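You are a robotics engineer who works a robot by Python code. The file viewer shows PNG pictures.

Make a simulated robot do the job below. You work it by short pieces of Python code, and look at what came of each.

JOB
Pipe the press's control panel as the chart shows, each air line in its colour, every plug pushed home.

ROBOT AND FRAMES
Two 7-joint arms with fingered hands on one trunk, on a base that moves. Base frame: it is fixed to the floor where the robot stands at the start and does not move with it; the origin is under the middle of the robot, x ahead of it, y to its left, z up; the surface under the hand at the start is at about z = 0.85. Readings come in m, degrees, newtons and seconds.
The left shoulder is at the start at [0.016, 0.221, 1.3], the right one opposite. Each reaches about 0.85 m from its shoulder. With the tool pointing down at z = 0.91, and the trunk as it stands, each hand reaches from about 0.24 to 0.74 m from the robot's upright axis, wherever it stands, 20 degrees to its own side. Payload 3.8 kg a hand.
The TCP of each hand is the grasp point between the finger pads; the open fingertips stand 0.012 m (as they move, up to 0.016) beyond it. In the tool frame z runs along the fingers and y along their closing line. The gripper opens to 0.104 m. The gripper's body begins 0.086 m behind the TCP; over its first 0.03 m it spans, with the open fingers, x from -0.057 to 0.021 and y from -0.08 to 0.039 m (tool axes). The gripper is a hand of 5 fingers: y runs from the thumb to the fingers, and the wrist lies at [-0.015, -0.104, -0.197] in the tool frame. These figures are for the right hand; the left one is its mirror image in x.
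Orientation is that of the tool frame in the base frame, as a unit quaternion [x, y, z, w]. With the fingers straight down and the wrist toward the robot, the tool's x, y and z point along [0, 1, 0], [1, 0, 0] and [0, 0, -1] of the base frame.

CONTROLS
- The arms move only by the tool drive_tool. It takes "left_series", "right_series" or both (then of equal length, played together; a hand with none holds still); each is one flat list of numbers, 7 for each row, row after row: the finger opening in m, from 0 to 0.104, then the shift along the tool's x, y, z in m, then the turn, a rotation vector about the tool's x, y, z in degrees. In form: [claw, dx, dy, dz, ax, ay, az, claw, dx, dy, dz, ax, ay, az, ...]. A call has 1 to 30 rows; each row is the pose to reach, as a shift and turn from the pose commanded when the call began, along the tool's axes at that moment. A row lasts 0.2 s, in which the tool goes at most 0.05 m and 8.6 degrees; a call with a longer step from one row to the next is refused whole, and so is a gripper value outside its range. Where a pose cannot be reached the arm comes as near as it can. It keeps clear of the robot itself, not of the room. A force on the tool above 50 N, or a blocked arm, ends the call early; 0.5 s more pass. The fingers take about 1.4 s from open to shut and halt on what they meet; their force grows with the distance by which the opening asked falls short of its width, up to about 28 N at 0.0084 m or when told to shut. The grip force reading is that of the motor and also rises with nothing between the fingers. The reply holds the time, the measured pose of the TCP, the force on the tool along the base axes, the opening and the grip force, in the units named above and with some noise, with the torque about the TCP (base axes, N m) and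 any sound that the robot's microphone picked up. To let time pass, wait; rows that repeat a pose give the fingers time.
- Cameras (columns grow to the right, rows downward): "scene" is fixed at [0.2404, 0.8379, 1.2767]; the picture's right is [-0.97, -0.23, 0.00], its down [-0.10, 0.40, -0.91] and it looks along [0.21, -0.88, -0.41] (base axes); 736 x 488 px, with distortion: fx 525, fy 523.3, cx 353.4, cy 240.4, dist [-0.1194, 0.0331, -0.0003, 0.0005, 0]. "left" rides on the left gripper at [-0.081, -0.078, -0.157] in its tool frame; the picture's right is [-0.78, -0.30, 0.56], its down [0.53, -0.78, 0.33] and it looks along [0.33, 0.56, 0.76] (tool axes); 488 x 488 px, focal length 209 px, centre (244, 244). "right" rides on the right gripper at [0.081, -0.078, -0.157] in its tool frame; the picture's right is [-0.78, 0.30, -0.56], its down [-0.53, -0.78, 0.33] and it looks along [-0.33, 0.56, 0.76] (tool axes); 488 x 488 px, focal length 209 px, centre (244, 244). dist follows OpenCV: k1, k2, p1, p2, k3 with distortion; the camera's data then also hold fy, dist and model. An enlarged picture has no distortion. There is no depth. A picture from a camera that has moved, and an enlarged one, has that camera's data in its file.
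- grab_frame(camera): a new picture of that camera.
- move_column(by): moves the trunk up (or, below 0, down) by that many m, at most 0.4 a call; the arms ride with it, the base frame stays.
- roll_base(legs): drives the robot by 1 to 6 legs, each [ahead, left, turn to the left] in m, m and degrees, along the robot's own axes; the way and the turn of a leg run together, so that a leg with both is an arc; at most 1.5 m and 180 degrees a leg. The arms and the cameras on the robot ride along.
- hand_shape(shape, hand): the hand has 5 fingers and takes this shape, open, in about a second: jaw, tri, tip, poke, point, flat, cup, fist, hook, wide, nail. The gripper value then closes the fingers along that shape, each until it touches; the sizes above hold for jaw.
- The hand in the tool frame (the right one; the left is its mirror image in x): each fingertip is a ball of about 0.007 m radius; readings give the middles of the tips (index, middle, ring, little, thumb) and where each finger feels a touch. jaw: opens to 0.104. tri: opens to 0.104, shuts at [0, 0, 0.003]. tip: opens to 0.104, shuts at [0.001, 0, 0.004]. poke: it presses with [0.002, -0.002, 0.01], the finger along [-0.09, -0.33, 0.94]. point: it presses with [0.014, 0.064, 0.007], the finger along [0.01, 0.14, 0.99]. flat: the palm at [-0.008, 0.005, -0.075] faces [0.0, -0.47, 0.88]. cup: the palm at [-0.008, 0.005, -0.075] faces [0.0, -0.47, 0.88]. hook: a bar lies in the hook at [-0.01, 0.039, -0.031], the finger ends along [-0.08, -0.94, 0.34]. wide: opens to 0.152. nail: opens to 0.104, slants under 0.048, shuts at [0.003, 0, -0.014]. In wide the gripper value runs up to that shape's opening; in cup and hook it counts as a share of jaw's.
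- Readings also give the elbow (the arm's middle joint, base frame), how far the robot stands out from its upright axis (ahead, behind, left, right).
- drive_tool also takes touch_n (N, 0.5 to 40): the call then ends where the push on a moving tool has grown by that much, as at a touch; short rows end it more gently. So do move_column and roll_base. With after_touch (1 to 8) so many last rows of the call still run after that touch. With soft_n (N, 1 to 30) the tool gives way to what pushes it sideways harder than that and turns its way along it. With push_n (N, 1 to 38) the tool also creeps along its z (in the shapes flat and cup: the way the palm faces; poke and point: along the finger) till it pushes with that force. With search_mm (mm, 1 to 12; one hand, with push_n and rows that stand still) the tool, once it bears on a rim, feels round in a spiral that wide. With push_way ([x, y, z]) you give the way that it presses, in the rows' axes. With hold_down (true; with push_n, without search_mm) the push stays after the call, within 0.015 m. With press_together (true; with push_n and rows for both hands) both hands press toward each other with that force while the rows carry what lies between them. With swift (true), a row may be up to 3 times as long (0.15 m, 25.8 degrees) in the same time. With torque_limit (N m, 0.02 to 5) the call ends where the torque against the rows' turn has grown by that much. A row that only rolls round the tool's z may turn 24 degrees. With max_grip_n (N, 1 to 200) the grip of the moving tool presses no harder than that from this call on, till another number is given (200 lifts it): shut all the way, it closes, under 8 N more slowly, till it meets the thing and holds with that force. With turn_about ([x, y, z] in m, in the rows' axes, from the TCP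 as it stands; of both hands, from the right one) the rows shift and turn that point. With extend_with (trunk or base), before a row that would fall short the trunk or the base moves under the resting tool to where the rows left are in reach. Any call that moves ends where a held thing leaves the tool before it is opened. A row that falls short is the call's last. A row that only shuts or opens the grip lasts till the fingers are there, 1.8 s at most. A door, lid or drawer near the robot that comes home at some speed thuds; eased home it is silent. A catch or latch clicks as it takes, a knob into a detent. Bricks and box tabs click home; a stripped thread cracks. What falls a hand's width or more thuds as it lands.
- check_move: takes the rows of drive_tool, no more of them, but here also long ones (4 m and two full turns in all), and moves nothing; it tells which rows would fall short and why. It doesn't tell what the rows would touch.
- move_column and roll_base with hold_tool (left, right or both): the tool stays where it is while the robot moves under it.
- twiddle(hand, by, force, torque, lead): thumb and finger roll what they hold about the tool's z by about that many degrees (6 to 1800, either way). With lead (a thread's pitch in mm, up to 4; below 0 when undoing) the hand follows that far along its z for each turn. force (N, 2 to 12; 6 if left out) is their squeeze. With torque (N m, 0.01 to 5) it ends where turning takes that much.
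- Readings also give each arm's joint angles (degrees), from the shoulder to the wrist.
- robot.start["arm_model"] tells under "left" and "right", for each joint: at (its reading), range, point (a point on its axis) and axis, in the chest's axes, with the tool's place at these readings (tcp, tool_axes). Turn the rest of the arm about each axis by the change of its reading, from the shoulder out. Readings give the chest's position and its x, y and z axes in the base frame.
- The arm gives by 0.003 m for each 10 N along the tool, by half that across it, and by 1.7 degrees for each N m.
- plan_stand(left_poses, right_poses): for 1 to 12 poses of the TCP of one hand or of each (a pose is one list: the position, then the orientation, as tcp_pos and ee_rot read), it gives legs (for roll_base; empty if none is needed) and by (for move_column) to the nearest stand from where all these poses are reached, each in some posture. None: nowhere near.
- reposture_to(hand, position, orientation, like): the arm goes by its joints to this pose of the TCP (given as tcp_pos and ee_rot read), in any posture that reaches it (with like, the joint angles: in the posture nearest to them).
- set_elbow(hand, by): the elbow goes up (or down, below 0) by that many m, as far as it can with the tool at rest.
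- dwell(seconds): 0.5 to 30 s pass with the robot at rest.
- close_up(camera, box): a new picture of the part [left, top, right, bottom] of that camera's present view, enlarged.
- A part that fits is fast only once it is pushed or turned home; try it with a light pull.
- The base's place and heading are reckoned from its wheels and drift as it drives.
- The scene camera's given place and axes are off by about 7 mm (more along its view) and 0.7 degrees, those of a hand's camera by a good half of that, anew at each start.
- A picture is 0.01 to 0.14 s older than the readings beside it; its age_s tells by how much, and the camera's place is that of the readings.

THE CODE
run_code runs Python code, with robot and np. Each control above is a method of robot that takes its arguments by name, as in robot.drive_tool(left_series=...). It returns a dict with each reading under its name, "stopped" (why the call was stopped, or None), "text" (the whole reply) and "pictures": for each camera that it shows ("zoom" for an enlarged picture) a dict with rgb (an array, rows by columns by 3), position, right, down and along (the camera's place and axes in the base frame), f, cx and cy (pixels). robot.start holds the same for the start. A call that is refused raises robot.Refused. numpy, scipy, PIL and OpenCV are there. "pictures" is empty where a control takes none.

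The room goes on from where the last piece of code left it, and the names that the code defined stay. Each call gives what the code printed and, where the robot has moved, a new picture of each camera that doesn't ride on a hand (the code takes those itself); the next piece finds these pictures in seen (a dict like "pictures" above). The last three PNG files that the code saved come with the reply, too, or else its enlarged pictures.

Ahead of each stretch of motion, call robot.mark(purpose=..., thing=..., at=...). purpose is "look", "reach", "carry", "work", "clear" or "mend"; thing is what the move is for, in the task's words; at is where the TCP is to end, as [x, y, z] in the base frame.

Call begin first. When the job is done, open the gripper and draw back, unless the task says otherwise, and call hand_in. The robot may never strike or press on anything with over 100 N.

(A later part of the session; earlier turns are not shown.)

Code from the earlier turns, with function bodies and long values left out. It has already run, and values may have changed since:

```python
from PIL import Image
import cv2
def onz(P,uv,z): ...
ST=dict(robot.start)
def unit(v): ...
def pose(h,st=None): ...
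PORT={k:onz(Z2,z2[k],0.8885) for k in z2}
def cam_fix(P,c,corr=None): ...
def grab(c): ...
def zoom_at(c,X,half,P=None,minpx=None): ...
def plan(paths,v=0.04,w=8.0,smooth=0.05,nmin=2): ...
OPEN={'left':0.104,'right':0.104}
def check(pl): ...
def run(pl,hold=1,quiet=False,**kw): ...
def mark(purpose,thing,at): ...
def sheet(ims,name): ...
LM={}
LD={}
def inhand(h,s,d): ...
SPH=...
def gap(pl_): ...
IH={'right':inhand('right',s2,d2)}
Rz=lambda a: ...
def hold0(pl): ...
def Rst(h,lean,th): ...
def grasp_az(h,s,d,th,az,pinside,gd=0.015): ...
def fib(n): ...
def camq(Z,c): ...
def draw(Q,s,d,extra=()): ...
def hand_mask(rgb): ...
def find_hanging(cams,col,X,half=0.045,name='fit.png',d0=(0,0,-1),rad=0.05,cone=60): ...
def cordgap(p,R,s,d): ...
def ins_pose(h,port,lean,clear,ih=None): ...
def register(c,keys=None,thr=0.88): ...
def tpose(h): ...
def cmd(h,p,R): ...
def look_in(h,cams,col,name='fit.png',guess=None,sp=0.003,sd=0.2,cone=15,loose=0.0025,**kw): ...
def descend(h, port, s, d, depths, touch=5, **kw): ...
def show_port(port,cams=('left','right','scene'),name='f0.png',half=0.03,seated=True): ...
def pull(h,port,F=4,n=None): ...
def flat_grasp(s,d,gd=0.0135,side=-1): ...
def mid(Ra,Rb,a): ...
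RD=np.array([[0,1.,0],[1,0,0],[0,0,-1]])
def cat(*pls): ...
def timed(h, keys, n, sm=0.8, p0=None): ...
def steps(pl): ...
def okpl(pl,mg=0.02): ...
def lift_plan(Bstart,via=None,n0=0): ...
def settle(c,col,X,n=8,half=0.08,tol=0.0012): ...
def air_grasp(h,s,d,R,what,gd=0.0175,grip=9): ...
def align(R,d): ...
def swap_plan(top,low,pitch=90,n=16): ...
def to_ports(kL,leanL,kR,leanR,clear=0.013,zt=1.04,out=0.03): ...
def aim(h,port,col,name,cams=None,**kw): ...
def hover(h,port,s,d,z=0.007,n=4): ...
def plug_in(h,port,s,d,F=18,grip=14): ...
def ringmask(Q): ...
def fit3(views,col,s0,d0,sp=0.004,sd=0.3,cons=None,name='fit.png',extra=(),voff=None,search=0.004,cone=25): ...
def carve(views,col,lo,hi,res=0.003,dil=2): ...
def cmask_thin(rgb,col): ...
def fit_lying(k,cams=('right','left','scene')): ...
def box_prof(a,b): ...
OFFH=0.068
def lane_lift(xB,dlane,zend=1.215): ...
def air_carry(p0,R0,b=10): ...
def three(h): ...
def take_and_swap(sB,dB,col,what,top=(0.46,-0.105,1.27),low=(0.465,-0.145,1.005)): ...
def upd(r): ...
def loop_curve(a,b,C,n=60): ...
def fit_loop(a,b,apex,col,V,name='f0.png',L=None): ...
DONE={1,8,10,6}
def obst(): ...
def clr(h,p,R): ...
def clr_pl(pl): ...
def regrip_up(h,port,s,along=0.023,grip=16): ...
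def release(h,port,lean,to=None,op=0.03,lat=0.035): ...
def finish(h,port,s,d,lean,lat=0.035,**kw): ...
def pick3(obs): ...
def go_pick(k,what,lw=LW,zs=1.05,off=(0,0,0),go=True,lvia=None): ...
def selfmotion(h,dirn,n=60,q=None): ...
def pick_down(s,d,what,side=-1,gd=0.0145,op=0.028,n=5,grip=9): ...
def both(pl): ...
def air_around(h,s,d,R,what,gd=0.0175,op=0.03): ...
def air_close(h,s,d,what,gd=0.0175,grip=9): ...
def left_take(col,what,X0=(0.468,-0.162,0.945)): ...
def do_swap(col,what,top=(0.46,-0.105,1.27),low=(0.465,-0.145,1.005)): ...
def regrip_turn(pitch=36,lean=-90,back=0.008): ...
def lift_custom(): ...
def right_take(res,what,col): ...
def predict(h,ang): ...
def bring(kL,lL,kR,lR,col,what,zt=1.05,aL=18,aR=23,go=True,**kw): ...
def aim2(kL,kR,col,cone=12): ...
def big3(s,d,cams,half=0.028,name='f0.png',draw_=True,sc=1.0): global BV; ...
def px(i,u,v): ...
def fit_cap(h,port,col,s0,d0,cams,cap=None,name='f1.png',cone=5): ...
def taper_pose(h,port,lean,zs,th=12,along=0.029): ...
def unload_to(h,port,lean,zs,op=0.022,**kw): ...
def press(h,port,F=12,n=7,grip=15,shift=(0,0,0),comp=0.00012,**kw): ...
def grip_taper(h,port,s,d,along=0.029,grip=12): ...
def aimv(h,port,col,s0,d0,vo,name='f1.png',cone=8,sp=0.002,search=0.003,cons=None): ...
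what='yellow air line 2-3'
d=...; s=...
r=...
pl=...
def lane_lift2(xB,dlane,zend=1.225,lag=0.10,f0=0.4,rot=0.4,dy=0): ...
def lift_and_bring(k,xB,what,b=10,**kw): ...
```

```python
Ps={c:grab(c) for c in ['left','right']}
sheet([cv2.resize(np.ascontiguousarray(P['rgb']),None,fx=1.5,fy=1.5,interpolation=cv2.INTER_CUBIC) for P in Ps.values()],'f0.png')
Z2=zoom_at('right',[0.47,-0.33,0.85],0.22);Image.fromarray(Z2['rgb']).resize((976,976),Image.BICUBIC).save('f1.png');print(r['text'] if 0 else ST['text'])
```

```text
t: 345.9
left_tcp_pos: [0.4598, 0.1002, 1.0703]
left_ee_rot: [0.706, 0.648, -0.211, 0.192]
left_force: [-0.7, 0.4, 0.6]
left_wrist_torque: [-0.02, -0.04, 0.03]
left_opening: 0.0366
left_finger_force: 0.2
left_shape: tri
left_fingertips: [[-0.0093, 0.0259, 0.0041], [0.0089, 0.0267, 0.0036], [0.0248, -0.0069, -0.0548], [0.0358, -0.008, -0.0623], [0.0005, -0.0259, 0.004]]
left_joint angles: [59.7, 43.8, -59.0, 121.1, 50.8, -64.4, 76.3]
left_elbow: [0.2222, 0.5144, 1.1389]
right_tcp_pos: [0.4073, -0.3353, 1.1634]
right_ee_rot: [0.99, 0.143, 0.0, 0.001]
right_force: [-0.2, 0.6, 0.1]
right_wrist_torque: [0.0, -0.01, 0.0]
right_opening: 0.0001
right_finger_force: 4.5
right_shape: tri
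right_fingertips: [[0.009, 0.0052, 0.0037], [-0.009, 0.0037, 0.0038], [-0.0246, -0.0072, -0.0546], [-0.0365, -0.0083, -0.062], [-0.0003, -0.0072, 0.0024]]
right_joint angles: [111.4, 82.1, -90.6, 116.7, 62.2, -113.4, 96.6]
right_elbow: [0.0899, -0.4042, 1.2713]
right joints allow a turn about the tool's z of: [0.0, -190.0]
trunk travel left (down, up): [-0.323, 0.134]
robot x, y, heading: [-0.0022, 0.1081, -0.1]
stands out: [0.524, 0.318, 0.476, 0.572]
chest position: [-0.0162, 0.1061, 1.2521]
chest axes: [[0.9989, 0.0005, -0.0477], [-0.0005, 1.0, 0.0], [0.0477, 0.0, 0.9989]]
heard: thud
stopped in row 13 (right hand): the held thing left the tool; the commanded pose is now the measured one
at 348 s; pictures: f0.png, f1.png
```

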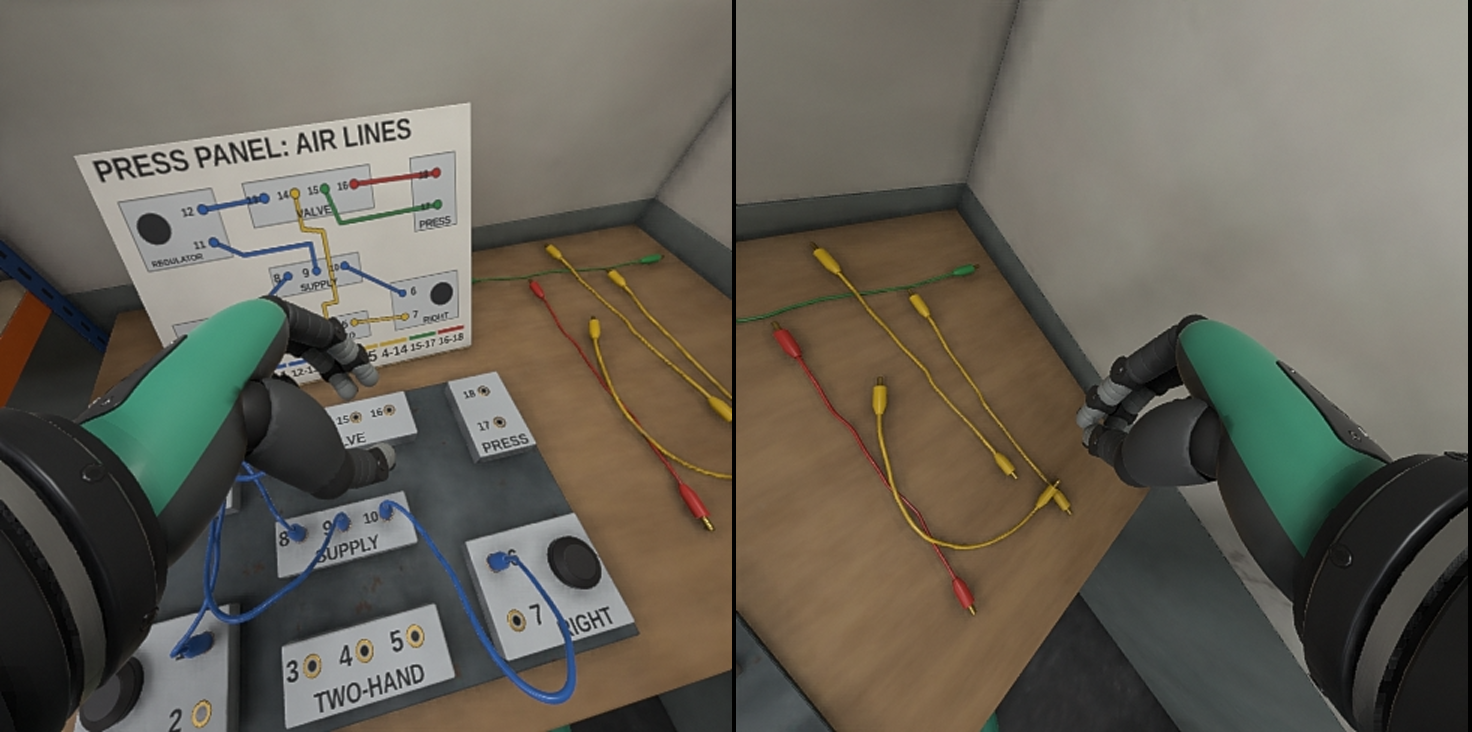

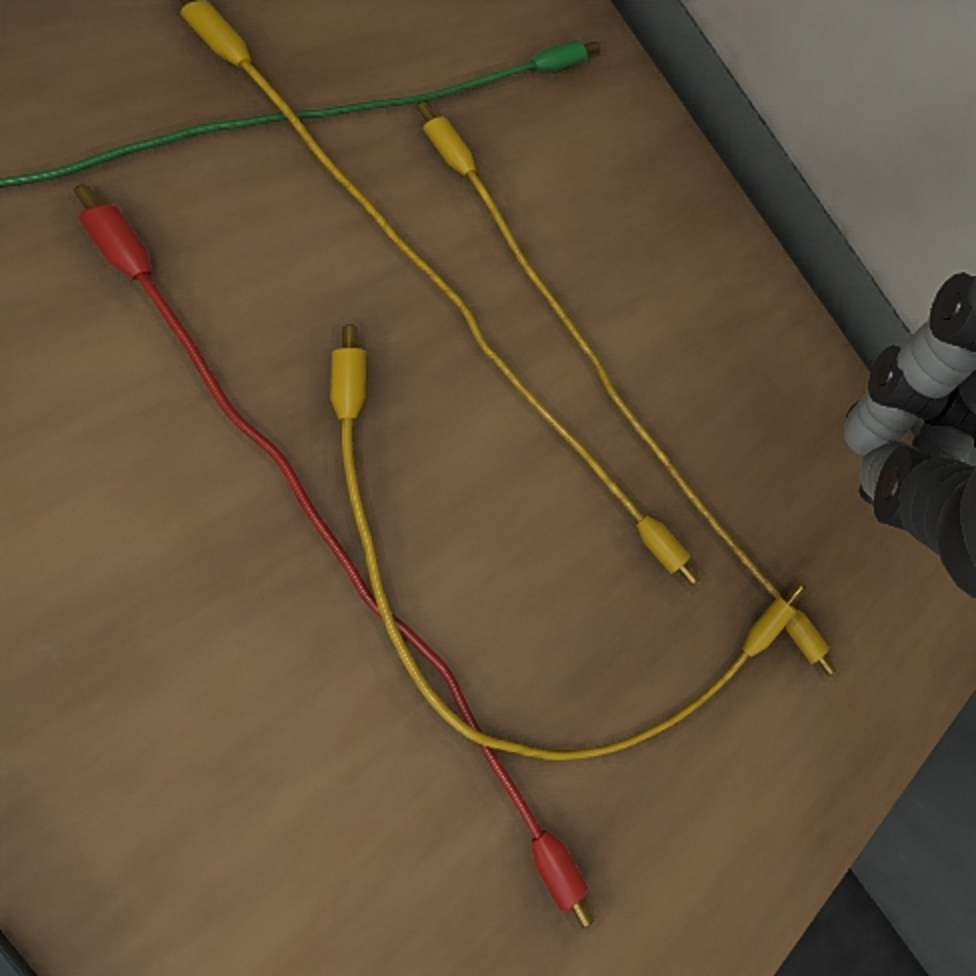

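```python
Q=cam_fix(Z2,'right');k=488/976
A_s=onz(Q,(349*k,353*k),0.856);A_b=onz(Q,(347*k,418*k),0.856);print('A',A_s,unit(A_s-A_b))
print('B',onz(Q,(787*k,607*k),0.862),onz(Q,(749*k,653*k),0.858),'cord',[onz(Q,(u*k,v*k),0.853).round(3) for u,v in[(360,540),(410,665),(480,740),(600,752),(700,700)]])
print('Y2n',onz(Q,(681*k,563*k),0.856),'Y3n',onz(Q,(821*k,657*k),0.856),'Rn',onz(Q,(574*k,900*k),0.856),'red',[onz(Q,(u*k,v*k),0.852).round(3) for u,v in[(230,410),(280,460),(380,610)]])
LM['Y1a']=A_s;LD['Y1a']=unit(A_s-A_b);s,d=fit_lying('Y1a',cams=('right','left'));LM['Y1a']=s;LD['Y1a']=unit([d[0],d[1],0])
pg,Rg=flat_grasp(s,d,0.0135);pre=pg+[0,0,0.034];r0=pose('right')
pl=plan({'right':[(0.7,pre+[-0.015,0,0.09],mid(r0[1],Rg,0.9),0.032),(1,pre,Rg,0.032)]});print(okpl(pl),Rg.round(2))
pl2={'right':(pl['right'][0]+[(np.r_[pg[:2],0.857],Rg)],list(pl['right'][1])+[0.03])};check(pl2)
```

```text
A [ 0.5646 -0.3308  0.856 ] [ 0.7589 -0.6512  0.    ]
B [ 0.3019 -0.3897  0.862 ] [ 0.303  -0.3577  0.858 ] cord [array([ 0.491, -0.276,  0.853]), array([ 0.433, -0.253,  0.853]), array([ 0.385, -0.249,  0.853]), array([ 0.335, -0.277,  0.853]), array([ 0.308, -0.324,  0.853])]
Y2n [ 0.3669 -0.3679  0.856 ] Y3n [ 0.2636 -0.3846  0.856 ] Rn [ 0.3011 -0.2267  0.856 ] red [array([ 0.574, -0.281,  0.852]), array([ 0.543, -0.279,  0.852]), array([ 0.461, -0.261,  0.852])]
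plug [ 0.5644 -0.3307  0.8584] [ 0.762 -0.648  0.006] [('ru', 77), ('lu', 47)] offs [ 0.  -0.  -4.6 -0.8]
gap (0.288, 4, 8, 8) steps {'right': (np.float64(0.039), np.float64(7.8))}
18 rows: every row is in reach
True [[-0.76  0.65 -0.  ]
 [ 0.65  0.76 -0.  ]
 [-0.   -0.   -1.  ]]
19 rows: every row is in reach
at 348 s; pictures: scene, fit.png
```

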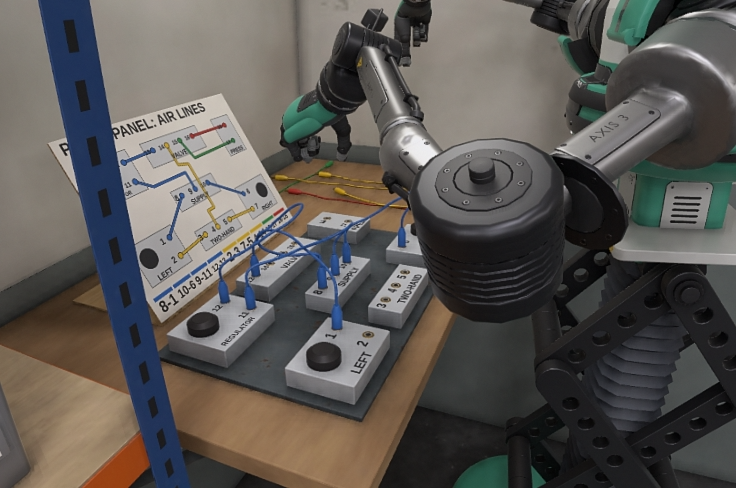

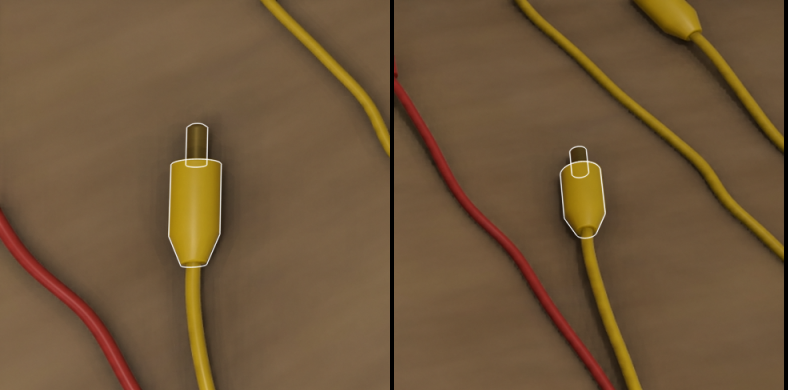

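```python
mark('mend',what+' (fallen)',pre);r=run(pl,hold=1)
s,d=fit_lying('Y1a',cams=('right',));inhand('right',s,d)
```

```text
t 352.5 stopped: None
  left [0.4606, 0.1006, 1.0689] F [0.2, -0.6, -0.1] T [-0.01, 0.0, 0.0] open 0.0366 0.1 q [59.7, 43.8, -59.0, 121.1, 50.8, -64.4, 76.3] elb [0.224, 0.5105, 1.1408]
  right [0.5554, -0.323, 0.8956] F [-0.1, 0.0, 0.2] T [0.0, -0.06, -0.03] open 0.032 0.1 q [77.1, 59.0, -94.8, 53.5, 132.3, -53.9, -73.5] elb [0.193, -0.3503, 1.2]
  extra {"right joints allow a turn about the tool's z of": [30.0, -20.0]}
plug [ 0.5651 -0.3294  0.8575] [ 0.76  -0.65  -0.003] [('ru', 85)] offs [ 0. -0.]
in hand right [-0.0117  0.0014  0.038 ] [-1.     0.006 -0.   ] angle -90.0
at 352 s; pictures: scene, fit.png
```

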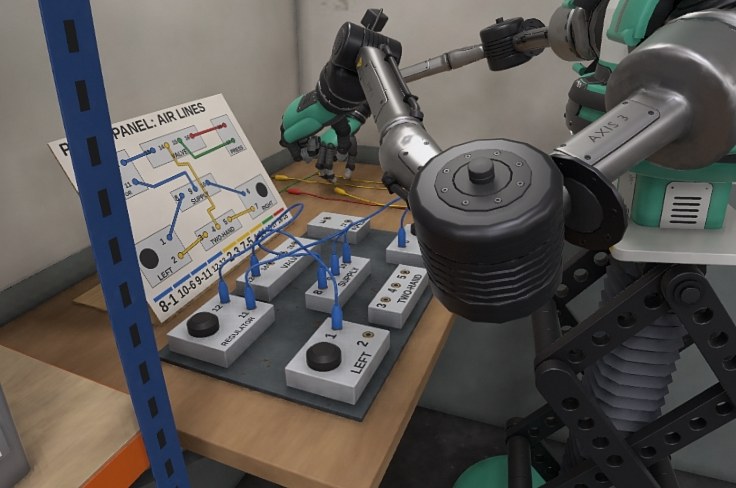

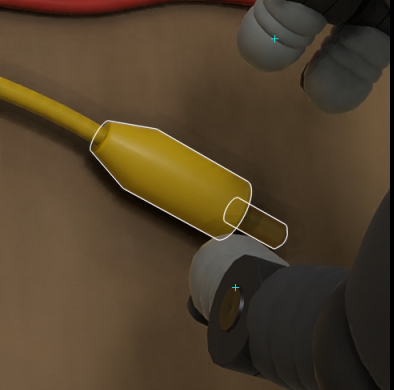

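```python
R0=pose('right')[1];s1=s+R0@[-0.0006,0.0006,0]
r=pick_down(s1,d,what,gd=0.0135,grip=15);print(r['right_fingertips'])
s2,d2=look_in('right',['right'],'yellow',cone=8)
```

```text
None [0.5536, -0.3197, 0.8645] [-0.3, 0.0, 0.0]
t 356.4 stopped: None
  left [0.4605, 0.1008, 1.0688] F [0.7, 0.3, -0.8] T [0.02, 0.01, -0.03] open 0.0366 0.1 q [59.7, 43.8, -59.0, 121.1, 50.8, -64.4, 76.3] elb [0.224, 0.5105, 1.1408]
  right [0.5545, -0.3187, 0.8631] F [0.7, 0.6, 3.4] T [0.06, 0.02, -0.02] open 0.0097 15.2 q [72.4, 56.1, -93.0, 49.4, 133.7, -52.2, -77.4] elb [0.2027, -0.3389, 1.1845]
  extra {'left_mean force': [0.01, 0.21, 0.05], 'right_mean force': [0.27, 0.31, 1.78], 'right_touch': [[0.0088, 0.0073, 0.0059], [-0.0095, 0.0057, 0.0035], None, None, [-0.0003, -0.008, 0.0039]], "right joints allow a turn about the tool's z of": [30.0, -10.0]}
[[0.0091, 0.0095, 0.0039], [-0.0087, 0.0112, 0.0039], [-0.025, -0.0079, -0.0577], [-0.0362, -0.0081, -0.0647], [0.0001, -0.0128, 0.0009]]
plug [ 0.566  -0.3304  0.858 ] [ 0.773 -0.629  0.08 ] [('ru', 52)] offs [-0.  0.]
  in hand right [-0.0163 -0.0014  0.0052] [-0.997  0.02  -0.074] angle -94.3 touch along/radial [(np.float64(-24.9), np.float64(9.3)), (np.float64(-6.5), np.float64(7.6)), (np.float64(-16.0), np.float64(6.8))]
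at 356 s; pictures: scene, fit.png
```

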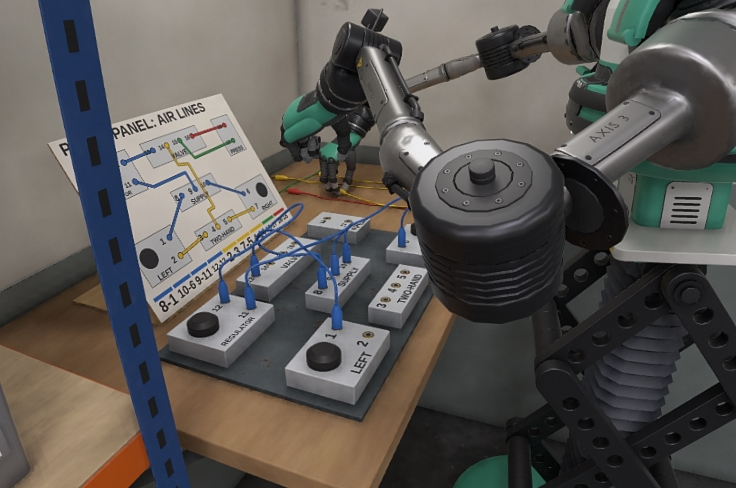

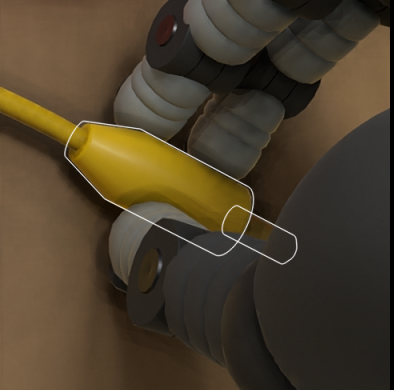

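```python
def lift_far(H,u,zend=1.225,n1=12,lag=0.09):
    r0=pose('right');p0=r0[0];H=np.r_[H[:2],0];u=unit([u[0],u[1],0]);h0=p0+r0[1][:,0]*OFFH;Ps=H+u*lag
    def K(i,h,z,b):
        R=mid(r0[1],RD,b);return (i,np.r_[(h-R[:,0]*OFFH)[:2],z],R,0)
    n=n1+9
    return hold0({'right':timed('right',[(1,p0+[0,0,0.005],r0[1],0),(2,p0+[0,0,0.018],r0[1],0),K(5,h0+(Ps-h0)*0.25,0.955,0.15),K(n1,Ps,1.155,0.7),K(n1+4,H,1.175,0.95),K(n1+8,H,zend,1),K(n,H,zend+0.002,1)],n,sm=1.0)})
def carry_hang(what,b=8):
    pl=air_carry(*pose('right'),b=b)
    if not okpl(pl): return False
    mark('carry',what,pl['right'][0][-1][0]);r=run(pl,hold=1);return not r['stopped'] and three('right')
pl=lift_far((0.45,-0.305),(0.95,0.3));res=None
if okpl(pl):
    mark('carry',what,pl['right'][0][-1][0]);r=run(pl,hold=0);print(r['right_fingertips'])
    if not r['stopped'] and three('right') and carry_hang(what,b=6):
        if left_take('yellow',what,X0=(0.467,-0.16,0.945)): res=do_swap('yellow',what)
```

```text
gap (0.365, 11, 8, 8) steps {'right': (np.float64(0.029), np.float64(3.9))}
21 rows: every row is in reach
t 360.9 stopped: None
  left [0.4607, 0.1006, 1.0688] F [-0.5, 0.1, 0.3] T [0.0, -0.02, -0.04] open 0.0366 0.0 q [59.6, 43.8, -59.0, 121.1, 50.7, -64.3, 76.3] elb [0.2249, 0.5118, 1.1379]
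  right [0.4505, -0.3748, 1.224] F [0.2, 0.2, -0.2] T [0.0, 0.01, 0.02] open 0.0089 15.0 q [114.7, 88.8, -83.8, 96.6, 88.9, -81.4, 7.7] elb [0.0545, -0.4048, 1.2682]
  extra {'right_touch': [[0.0087, 0.0062, 0.0053], [-0.0084, 0.0052, 0.0045], None, None, [0.0005, -0.0074, 0.004]], "right joints allow a turn about the tool's z of": [120.0, -90.0]}
[[0.0091, 0.0095, 0.0039], [-0.0083, 0.0115, 0.003], [-0.025, -0.0044, -0.0665], [-0.0366, -0.0051, -0.0714], [0.0004, -0.0132, 0.0024]]
gap (0.173, 10, 8, 10) steps {'right': (np.float64(0.026), np.float64(0.0)), 'left': (np.float64(0.032), np.float64(0.1))}
11 rows: every row is in reach
t 363.5 stopped: None
  left [0.4701, -0.0985, 0.9605] F [-0.1, 0.7, -0.2] T [0.01, 0.01, 0.02] open 0.0367 0.0 q [55.7, 7.4, -72.9, 90.0, 25.2, -59.5, 85.6] elb [0.264, 0.3397, 1.0815]
  right [0.4648, -0.2262, 1.2725] F [0.3, 0.0, -0.9] T [-0.04, -0.01, -0.01] open 0.0088 15.4 q [118.6, 74.6, -81.9, 106.4, 86.4, -88.1, 32.1] elb [0.1175, -0.3914, 1.3019]
  extra {'right_touch': [[0.0089, 0.0055, 0.0052], [-0.0082, 0.0062, 0.0038], None, None, [0.0012, -0.0076, 0.0033]], "left joints allow a turn about the tool's z of": [50.0, -90.0], "right joints allow a turn about the tool's z of": [120.0, -110.0]}
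settle [[462.0, -214.0, 954.0], [462.0, -181.0, 946.0], [463.0, -170.0, 945.0], [463.0, -170.0, 945.0]]
plug [ 0.46   -0.1679  0.9345] [-0.059 -0.008 -0.998] [('lu', 57), ('su', 21), ('ru', 33)] offs [ 0.  -0.   0.8 -0.6 -1.   0.1]
plug [ 0.4588 -0.1645  0.9343] [-0.065  0.016 -0.998] [('lu', 33), ('su', 75)] offs [-0.   0.  -0.2 -0.5]
correct mm [-0.4  3.1  0.1]
t 370.8 stopped: None
  left [0.4611, -0.1625, 0.9562] F [-0.1, -0.2, 1.0] T [-0.03, 0.02, -0.02] open 0.0073 7.1 q [63.3, -3.4, -80.2, 77.5, 29.9, -57.0, 92.2] elb [0.2792, 0.2804, 1.112]
  right [0.4648, -0.2263, 1.2724] F [0.2, -0.3, -0.9] T [-0.02, -0.02, 0.02] open 0.0099 9.0 q [123.5, 74.6, -87.0, 106.2, 87.5, -87.2, 32.1] elb [0.1148, -0.3874, 1.304]
  extra {'left_mean force': [-0.33, 0.07, 0.13], 'left_touch': [[-0.005, 0.0051, 0.0008], [0.006, 0.0062, 0.0044], None, None, [0.0007, -0.0065, 0.0025]], 'right_mean force': [0.33, -0.13, -0.26], 'right_touch': [[0.009, 0.0051, 0.0042], [-0.0104, 0.0063, 0.0038], None, None, [-0.0005, -0.0086, 0.0038]], "left joints allow a turn about the tool's z of": [50.0, -50.0], "right joints allow a turn about the tool's z of": [120.0, -110.0]}
[0.301 0.301 0.206]
gap (0.119, 1, 8, 10) steps {'right': (np.float64(0.024), np.float64(7.6)), 'left': (np.float64(0.031), np.float64(1.6))}
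16 rows: every row is in reach
after swap None [[-0.0049, 0.0039, 0.0004], [0.0071, 0.0056, 0.0041], None, None, [0.001, -0.0064, 0.0014]] 0.0081 [[0.0089, 0.0046, 0.0048], [-0.0099, 0.0065, 0.0047], None, None, [0.0, -0.0083, 0.0039]]
gap (0.093, 10, 10, 8) steps {'right': (np.float64(0.001), np.float64(7.5)), 'left': (np.float64(0.0), np.float64(0.0))}
11 rows: every row is in reach
t 379.9 stopped: None
  left [0.46, -0.1037, 1.2697] F [-0.2, -0.7, -0.8] T [0.0, 0.03, 0.0] open 0.0081 8.7 q [99.2, -1.9, -63.9, 81.5, 60.2, -86.2, 82.2] elb [0.3097, 0.2899, 1.2966]
  right [0.4645, -0.1528, 1.0095] F [-1.2, -0.2, -0.4] T [0.0, 0.01, 0.01] open 0.0334 0.0 q [1.5, 49.6, 7.8, 114.9, 73.4, -63.7, 26.1] elb [0.0511, -0.3417, 1.0627]
  extra {'left_touch': [[-0.0051, 0.0051, 0.0007], [0.0065, 0.0062, 0.0037], None, None, [0.0011, -0.0064, 0.0026]], "left joints allow a turn about the tool's z of": [120.0, -50.0], "right joints allow a turn about the tool's z of": [160.0, -180.0]}
settle [[467.0, -144.0, 1009.0], [467.0, -144.0, 1009.0]]
plug [ 0.4687 -0.1403  0.9901] [-0.058  0.219 -0.974] [('ru', 44), ('su', 89), ('lu', 43)] offs [-0.  -0.   1.2 -0.4  2.   0. ]
in hand right [0.0056 0.0052 0.007 ] [-0.398 -0.065  0.915] angle -23.5
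at 380 s; pictures: scene, f0.png, f1.png, f2.png
```

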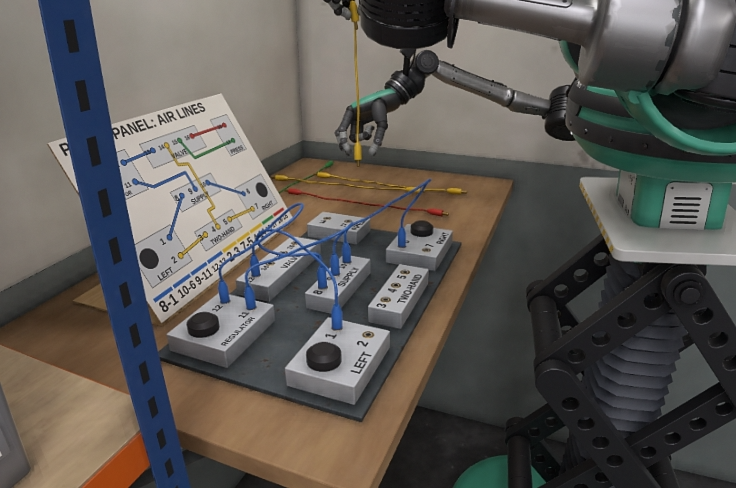

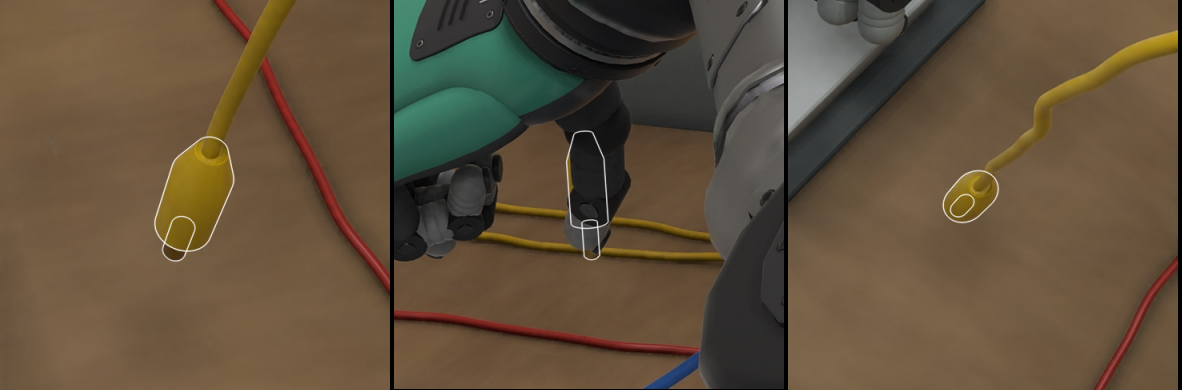

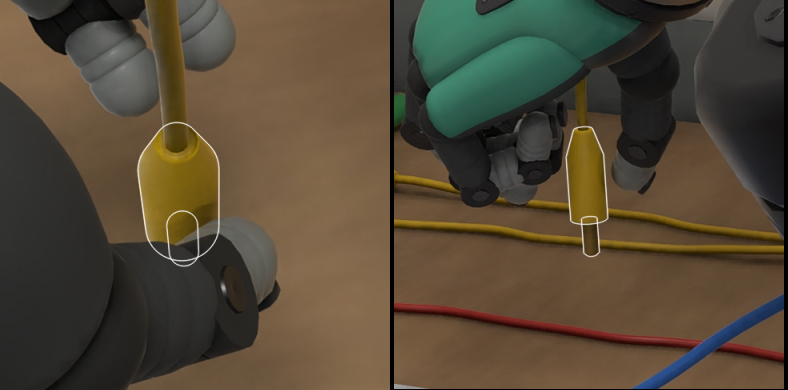

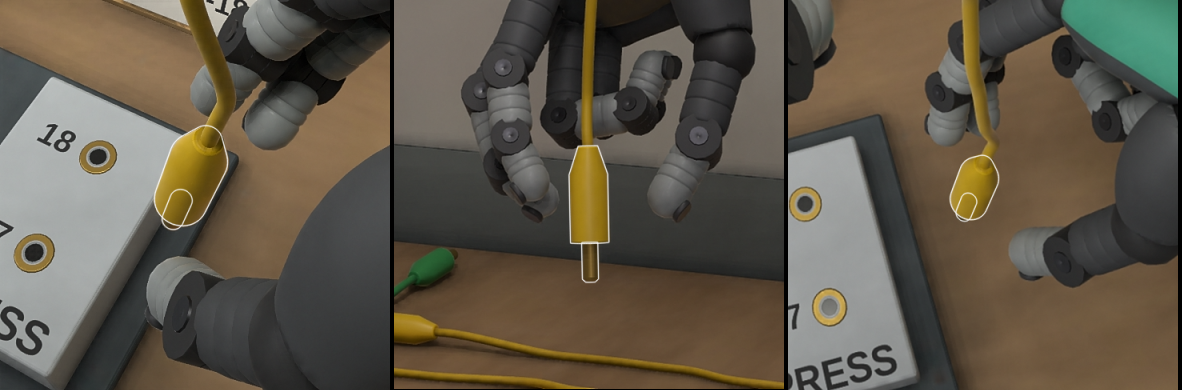

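```python
print(right_take(res,what,'yellow'))
FING=np.array([[0.009,0.010,0.004,0.0075],[-0.009,0.010,0.004,0.0075],[0.009,0.020,-0.008,0.008],[-0.010,0.020,-0.008,0.008],[0.010,0.030,-0.028,0.009],[-0.012,0.030,-0.028,0.009],[0.009,0.031,-0.05,0.009],[-0.012,0.031,-0.05,0.009],
 [0,-0.011,0.002,0.008],[0,-0.022,-0.014,0.009],[0,-0.031,-0.035,0.011],[-0.028,0.02,-0.04,0.009],[-0.042,0.016,-0.047,0.009],[-0.025,-0.005,-0.06,0.008],[-0.037,-0.005,-0.066,0.008]])
def hsph(h,p,R,plug=True):
    S=np.vstack([SPH[[0,1,2,3,5,8,9]],FING]).copy()
    if h=='left': S[:,0]*=-1
    if plug and OPEN[h]<0.005 and h in IH: a,b=IH[h];S=np.vstack([S,np.r_[a+b*0.011,0.004],np.r_[a-b*0.003,0.007]])
    return S[:,:3]@R.T+p,S[:,3]
def plugs_pts(): return np.array([np.r_[PORT[k]+[0,0,z],r] for k in DONE for z,r in[(0.006,0.007),(0.014,0.007),(0.022,0.007),(0.03,0.0045)]])
def clr(h,p,R):
    S,r=hsph(h,p,R);O=obst();D=np.linalg.norm(S[:,None]-O[None],axis=2)-r[:,None]-0.002;k=np.unravel_index(D.argmin(),D.shape)
    P=plugs_pts();D2=np.linalg.norm(S[:,None]-P[None,:,:3],axis=2)-r[:,None]-P[None,:,3]
    return round(float(D.min()),3),int(k[0]),O[k[1]].round(3).tolist(),'plugs %.3f'%D2.min()
keep=dict(IH);predict('left',20);predict('right',22)
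for ln in(45,62,80,95,110): print('L',ln,clr('left',*ins_pose('left',2,ln,-0.018)))
for ln in(-45,-60,-75,-90): print('R',ln,clr('right',*ins_pose('right',3,ln,-0.018)))
for lL in(62,80,95,110):
    print(lL,[(lR,gap({'left':([ins_pose('left',2,lL,0)],[0]),'right':([ins_pose('right',3,lR,0)],[0])})[0]) for lR in(-45,-60,-75)])
IH.update(keep)
```

```text
t 382.4 stopped: None
  left [0.46, -0.1038, 1.2696] F [-0.2, 0.8, -0.5] T [0.04, -0.01, 0.02] open 0.0072 9.0 q [99.2, -1.9, -63.9, 81.5, 60.2, -86.2, 82.2] elb [0.3097, 0.2899, 1.2966]
  right [0.4715, -0.1473, 1.0102] F [0.6, 0.0, -0.2] T [-0.01, 0.01, 0.0] open 0.0071 8.6 q [5.0, 47.0, 6.6, 108.5, 81.2, -65.6, 24.8] elb [0.0608, -0.3293, 1.0561]
  extra {'left_mean force': [0.38, 0.07, -0.19], 'left_touch': [[-0.0053, 0.0056, 0.0002], [0.0061, 0.0074, 0.0042], None, None, [0.0011, -0.0068, 0.0021]], 'right_mean force': [-0.04, 0.21, -0.15], 'right_touch': [[0.0061, 0.0067, 0.0028], [-0.0066, 0.0074, 0.0068], None, None, [0.0005, -0.0046, 0.0027]], "left joints allow a turn about the tool's z of": [120.0, -50.0], "right joints allow a turn about the tool's z of": [180.0, -120.0]}
plug [ 0.4727 -0.1411  0.9901] [-0.053  0.309 -0.95 ] [('ru', 23), ('su', 57), ('lu', 24)] offs [ 0.  -0.  -0.5  0.4 -0.1 -0.6]
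  in hand right [-0.0099  0.0025  0.0184] [-0.463  0.009  0.886] angle -27.6 touch along/radial [(np.float64(-21.2), np.float64(8.3)), (np.float64(-11.7), np.float64(5.6)), (np.float64(-18.8), np.float64(7.2))]
plug [ 0.4605 -0.1056  1.2508] [-0.088 -0.078 -0.993] [('lu', 27), ('su', 58)] offs [ 0.  -0.  -0.5  1.2]
  in hand left [0.0064 0.0006 0.0178] [ 0.347 -0.082  0.934] angle 20.4 touch along/radial [(np.float64(-20.9), np.float64(5.9)), (np.float64(-13.4), np.float64(7.2)), (np.float64(-15.9), np.float64(8.8))]
True
L 45 (-0.003, 12, [0.398, 0.284, 0.922], 'plugs -0.000')
L 62 (0.003, 12, [0.398, 0.284, 0.922], 'plugs 0.005')
L 80 (0.006, 11, [0.398, 0.283, 0.925], 'plugs 0.010')
L 95 (0.008, 11, [0.398, 0.283, 0.925], 'plugs 0.011')
L 110 (0.013, 11, [0.398, 0.283, 0.925], 'plugs 0.012')
R -45 (-0.011, 3, [0.407, 0.179, 0.982], 'plugs 0.033')
R -60 (-0.014, 1, [0.33, 0.079, 1.011], 'plugs 0.039')
R -75 (-0.004, 1, [0.321, 0.077, 1.018], 'plugs 0.042')
R -90 (0.011, 3, [0.412, 0.167, 0.976], 'plugs 0.049')
62 [(-45, 0.054), (-60, 0.06), (-75, 0.066)]
80 [(-45, 0.062), (-60, 0.061), (-75, 0.036)]
95 [(-45, 0.059), (-60, 0.036), (-75, 0.012)]
110 [(-45, 0.036), (-60, 0.015), (-75, -0.007)]
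at 382 s; pictures: scene, f0.png, f1.png
```

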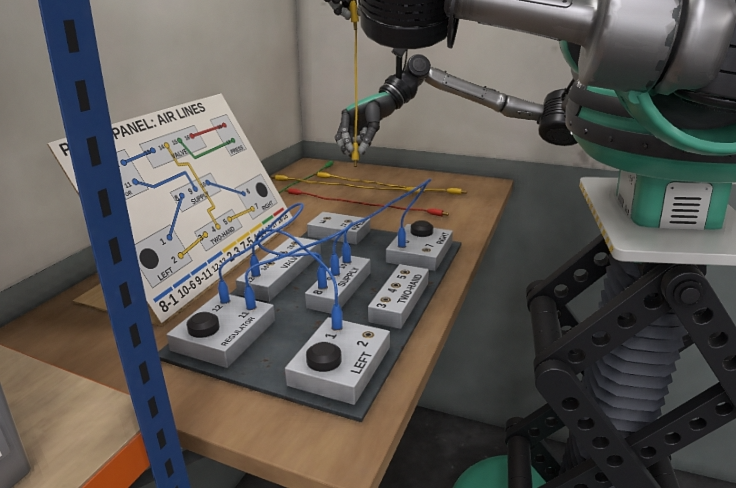

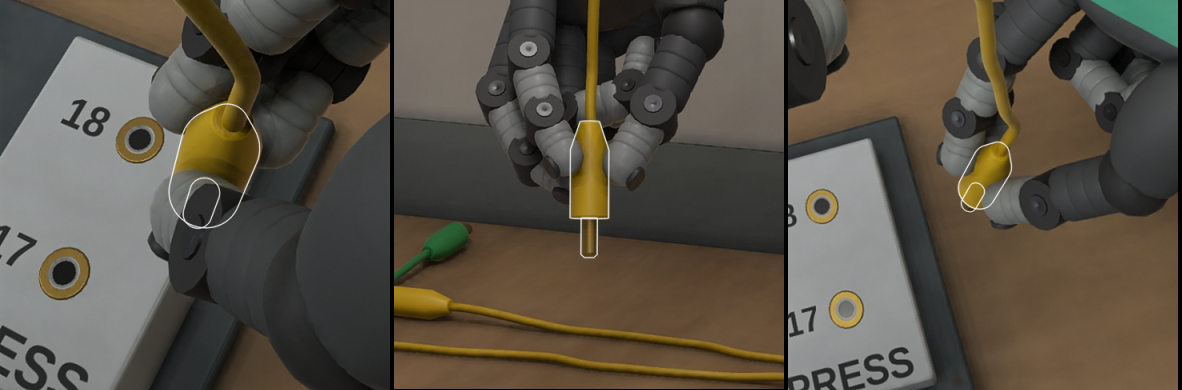

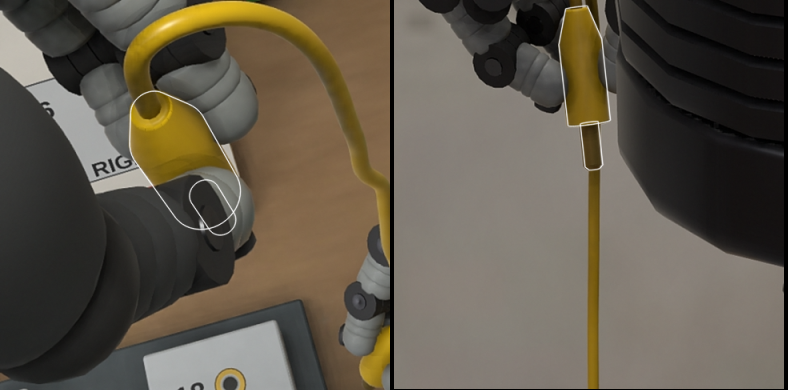

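```python
out=bring(2,72,3,-78,'yellow',what,zt=1.085,aL=18,aR=22,go=False)
keep=dict(IH);predict('left',18);predict('right',22)
pl=to_ports(2,72,3,-78,zt=1.085);print([clr('right',*q)[0] for q in pl['right'][0]]);print([clr('left',*q)[0] for q in pl['left'][0]])
a=ins_pose('left',2,72,-0.03);b=ins_pose('right',3,-78,-0.03)
check({'left':(pl['left'][0]+[a],[0]*(len(pl['left'][0])+1)),'right':(pl['right'][0]+[b],[0]*(len(pl['left'][0])+1))});IH.update(keep)
```

```text
span [0.257 0.257 0.089]
{'right': (-0.001, 3, [0.407, 0.179, 0.982], 'plugs 0.065', 19), 'left': (0.017, 10, [0.398, 0.283, 0.925], 'plugs 0.022', 19)}
gap (0.037, 19, 8, 8) steps {'right': (np.float64(0.035), np.float64(2.4)), 'left': (np.float64(0.035), np.float64(1.3))}
20 rows: every row is in reach
span [0.257 0.257 0.089]
[0.186, 0.175, 0.165, 0.155, 0.146, 0.137, 0.126, 0.112, 0.091, 0.071, 0.061, 0.065, 0.077, 0.064, 0.051, 0.037, 0.024, 0.014, 0.003, -0.001]
[0.295, 0.272, 0.25, 0.229, 0.21, 0.196, 0.186, 0.179, 0.163, 0.144, 0.13, 0.121, 0.119, 0.115, 0.102, 0.081, 0.057, 0.04, 0.024, 0.017]
21 rows: every row is in reach
at 382 s; pictures: scene
```

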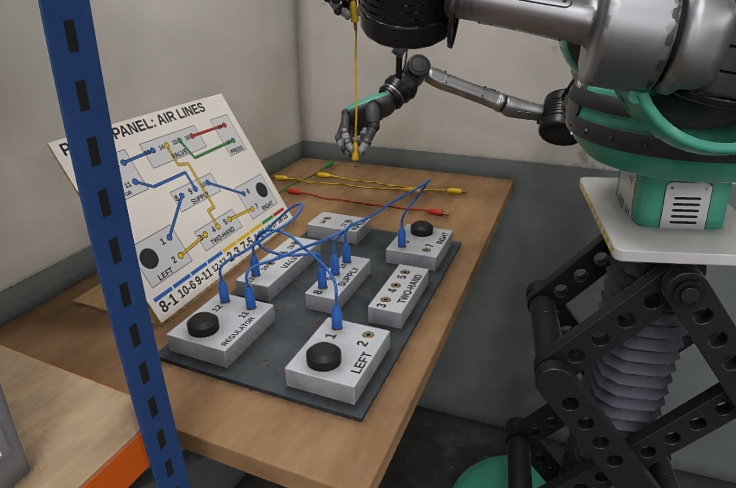

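```python
out=bring(2,70,3,-78,'yellow',what,zt=1.075,aL=18,aR=22)
```

```text
span [0.258 0.258 0.089]
{'right': (-0.001, 3, [0.407, 0.179, 0.982], 'plugs 0.065', 19), 'left': (0.017, 10, [0.398, 0.283, 0.925], 'plugs 0.021', 19)}
gap (0.04, 19, 8, 8) steps {'right': (np.float64(0.035), np.float64(2.4)), 'left': (np.float64(0.035), np.float64(1.5))}
20 rows: every row is in reach
t 387.3 stopped: None
  left [0.3538, 0.2925, 0.9322] F [0.5, -0.2, 0.0] T [-0.01, 0.02, -0.01] open 0.0052 6.4 q [38.7, 88.1, -64.7, 134.5, 56.3, -29.0, 43.4] elb [0.0586, 0.6159, 1.2306]
  right [0.3458, 0.2011, 0.9343] F [0.3, 0.3, 0.0] T [0.01, -0.04, 0.03] open 0.0074 9.0 q [30.1, 24.2, -63.9, 125.1, 10.6, -75.5, 70.0] elb [0.1601, -0.2108, 1.0116]
  extra {'left_mean force': [0.18, 0.15, -0.44], 'left_touch': [[-0.0035, 0.003, 0.0014], [0.0071, 0.0062, 0.004], None, None, [0.0008, -0.0068, 0.0028]], 'right_mean force': [0.01, 0.03, -0.19], 'right_touch': [[0.0068, 0.0046, 0.0034], [-0.006, 0.0084, 0.0055], None, None, [0.0, -0.0049, 0.0021]], "left joints allow a turn about the tool's z of": [0.0, -130.0], "right joints allow a turn about the tool's z of": [50.0, -240.0]}
left ports [5, 14, 15] max err mm 0.03 tcp true-read mm [ 1.  -0.8 -0.5]
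right ports [5, 7] max err mm 0.01 tcp true-read mm [ 0.6 -2.4  1. ]
plug [0.3567 0.2913 0.9121] [ 0.023 -0.045 -0.999] [('lu', 14), ('ru', 20), ('su', 42)] offs [-0.   0.   0.1  0.1 -0.  -0.2]
  in hand left [0.0063 0.0012 0.0186] [ 0.279 -0.004  0.96 ] angle 16.2 touch along/radial [(np.float64(-19.3), np.float64(5.0)), (np.float64(-13.8), np.float64(6.9)), (np.float64(-16.7), np.float64(8.1))]
  tip-port mm [ 1.4  1.9 13.3] tilt 2.9
plug [0.3495 0.1991 0.9124] [-0.032  0.046 -0.998] [('ru', 16), ('lu', 18), ('su', 0)] offs [ 0.   0.  -0.4  0.1  0.   0. ]
  in hand right [-0.0089  0.0021  0.0213] [-0.329 -0.067  0.942] angle -19.2 touch along/radial [(np.float64(-22.2), np.float64(9.0)), (np.float64(-16.2), np.float64(5.8)), (np.float64(-20.5), np.float64(8.7))]
  tip-port mm [-0.5  1.3 13.6] tilt 3.2
at 387 s; pictures: scene, f0.png, f1.png
```

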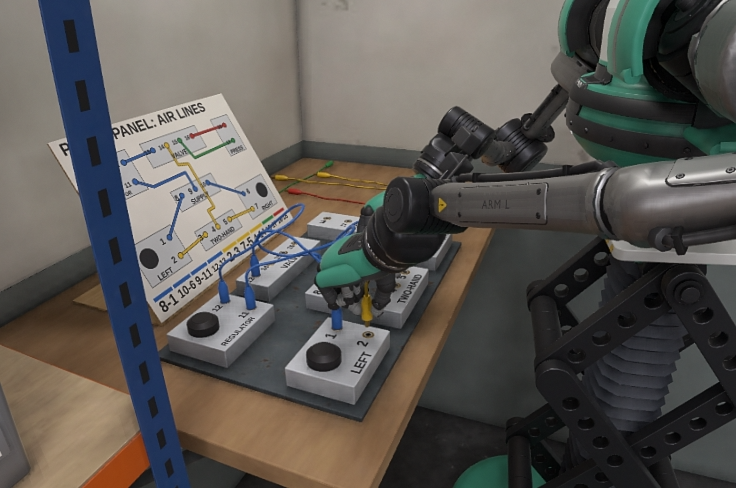

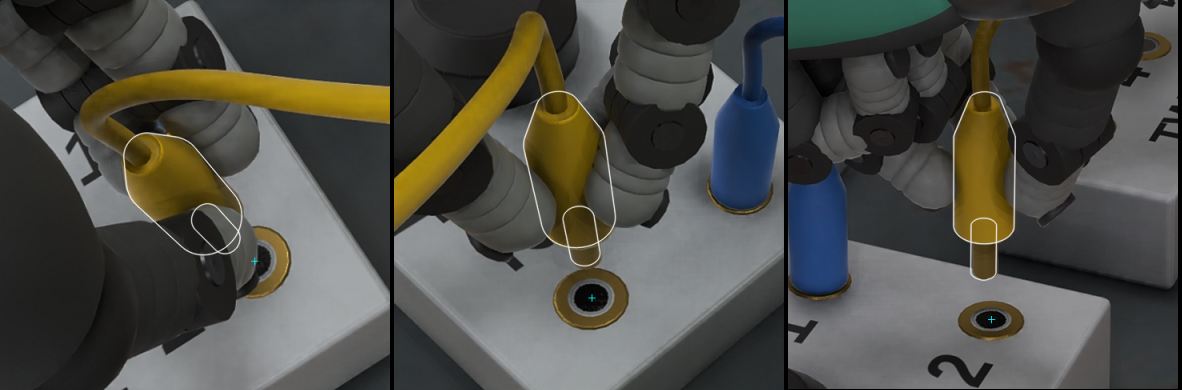

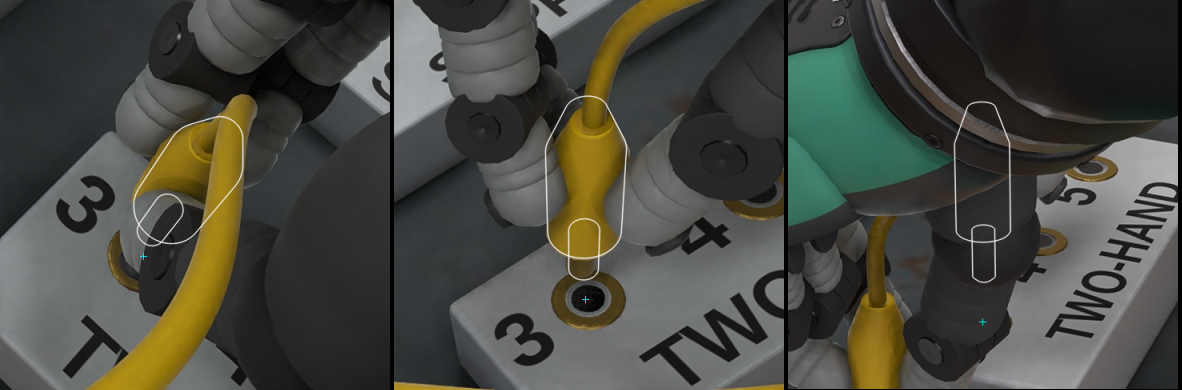

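```python
(sL,dL),(sR,dR)=out
def finish(h,port,s,d,lean,lat=0.025,op=0.028,F=21,grip=17):
    ok=plug_in(h,port,s,d,F=F,grip=grip)
    if ok:
        r=pull(h,port);ok=r[h+'_force'][2]<-1.5
        if ok: release(h,port,lean,lat=lat,op=op);DONE.add(port)
    print('DONE' if ok else 'NOT DONE',port);return ok
ok=finish('left',2,sL,dL,100,lat=0.025,op=0.024)
register('left');register('right');show_port(2,name='f0.png')
p,R=tpose('right');a,b=IH['right'];big3(p+R@a,R@b,['right','left','scene'],name='f1.png',draw_=False)
```

```text
above seat mm 14.2
   F [-0.8, 0.9, 0.7] stop True
NOT IN
NOT DONE 2
left no ports
right ports [5, 7] max err mm 0.01 tcp true-read mm [ 0.8 -2.2  0.9]
at 389 s; pictures: scene, f0.png, f1.png
```

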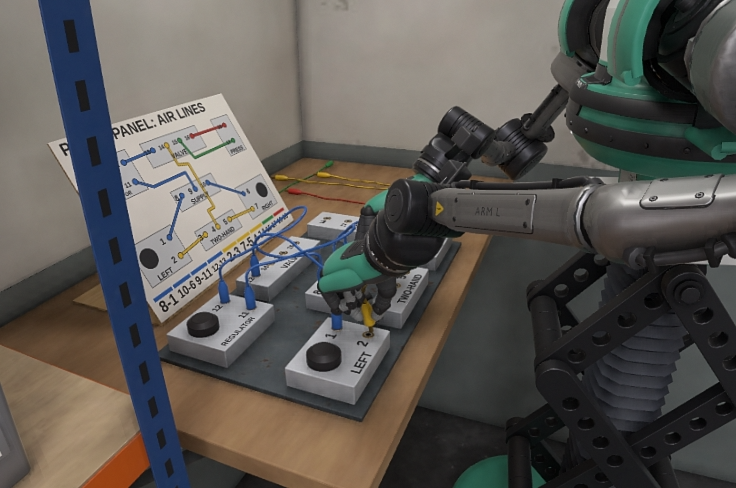

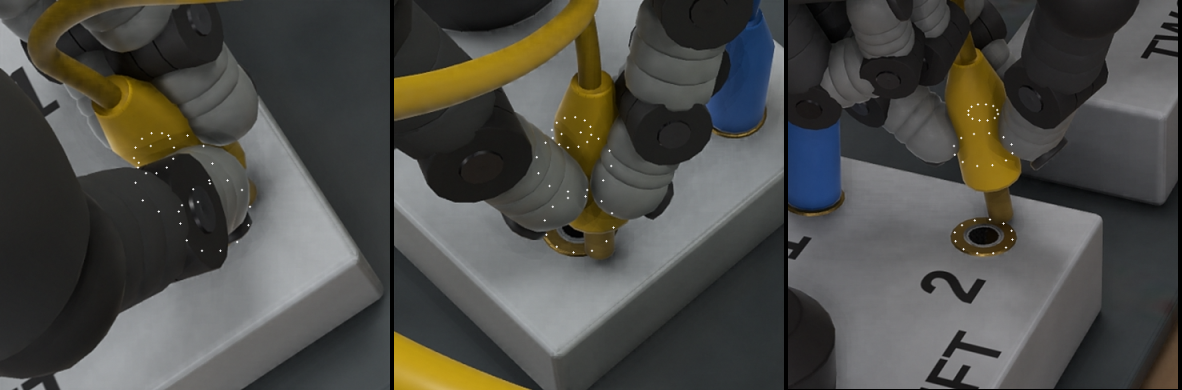

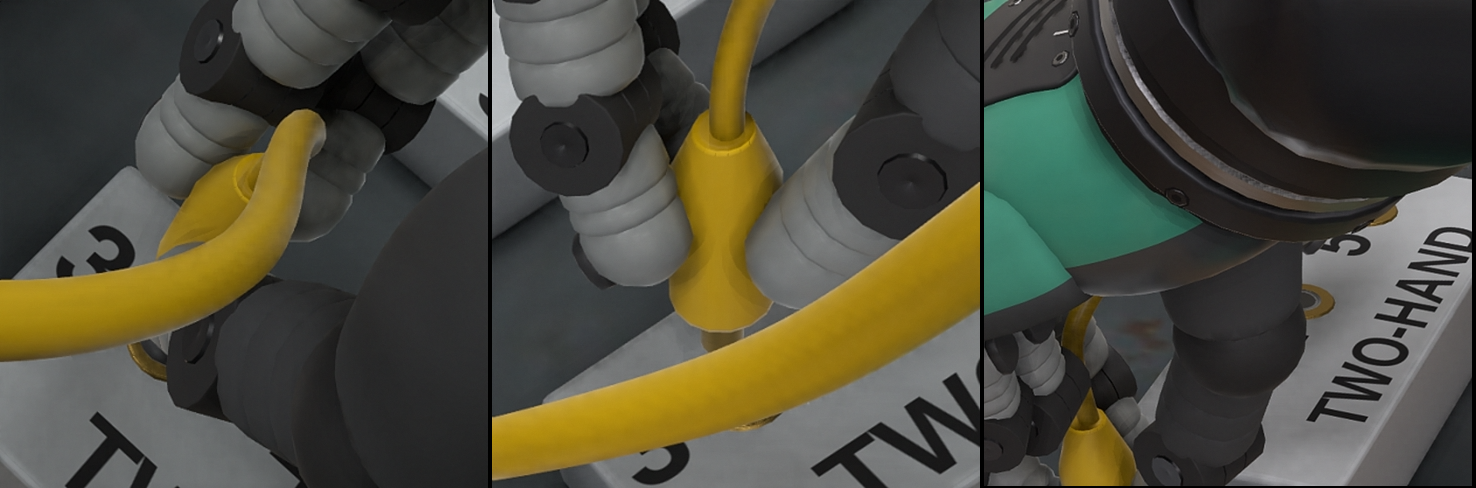

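```python
print(ST['left_touch'],ST['left_opening'],ST['left_finger_force'],ST['left_tcp_pos'],ST['left_joint angles'],ST['stopped'])
s0=PORT[2]+[-0.002,-0.002,0.014];big3(s0,unit([-0.2,-0.1,-1]),['left','right','scene'],name='f1.png',draw_=False)
sL,dL=aimv('left',2,'yellow',s0,unit([-0.2,-0.1,-1]),{'right':0.0003,'scene':0.0003,'left':0.002},cone=18,sp=0.004,search=0.005,name='f0.png')
```

```text
[[-0.0052, 0.0036, 0.0012], [0.0056, 0.0079, 0.0051], None, None, [-0.0001, -0.0039, 0.0033]] 0.0037 9.3 [0.3525, 0.2872, 0.9192] [37.9, 84.6, -64.9, 134.1, 50.7, -33.3, 46.7] stopped in row 7 (left hand): the force on the tool changed by as much as was asked; the commanded pose now lies on the row's line, as far along as the tool got
plug [0.354  0.287  0.9023] [-0.183 -0.102 -0.978] [('ru', 12), ('su', 35), ('lu', 9)] offs [ 0.1 -0.2  0.2  0.2  1.7 -3.1]
(array([0.005 , 0.0012, 0.0162]), array([ 0.1148, -0.153 ,  0.9815])) tip-port mm [-4.2 -3.1  3.8] tilt 12.1
at 389 s; pictures: f1.png, f0.png
```

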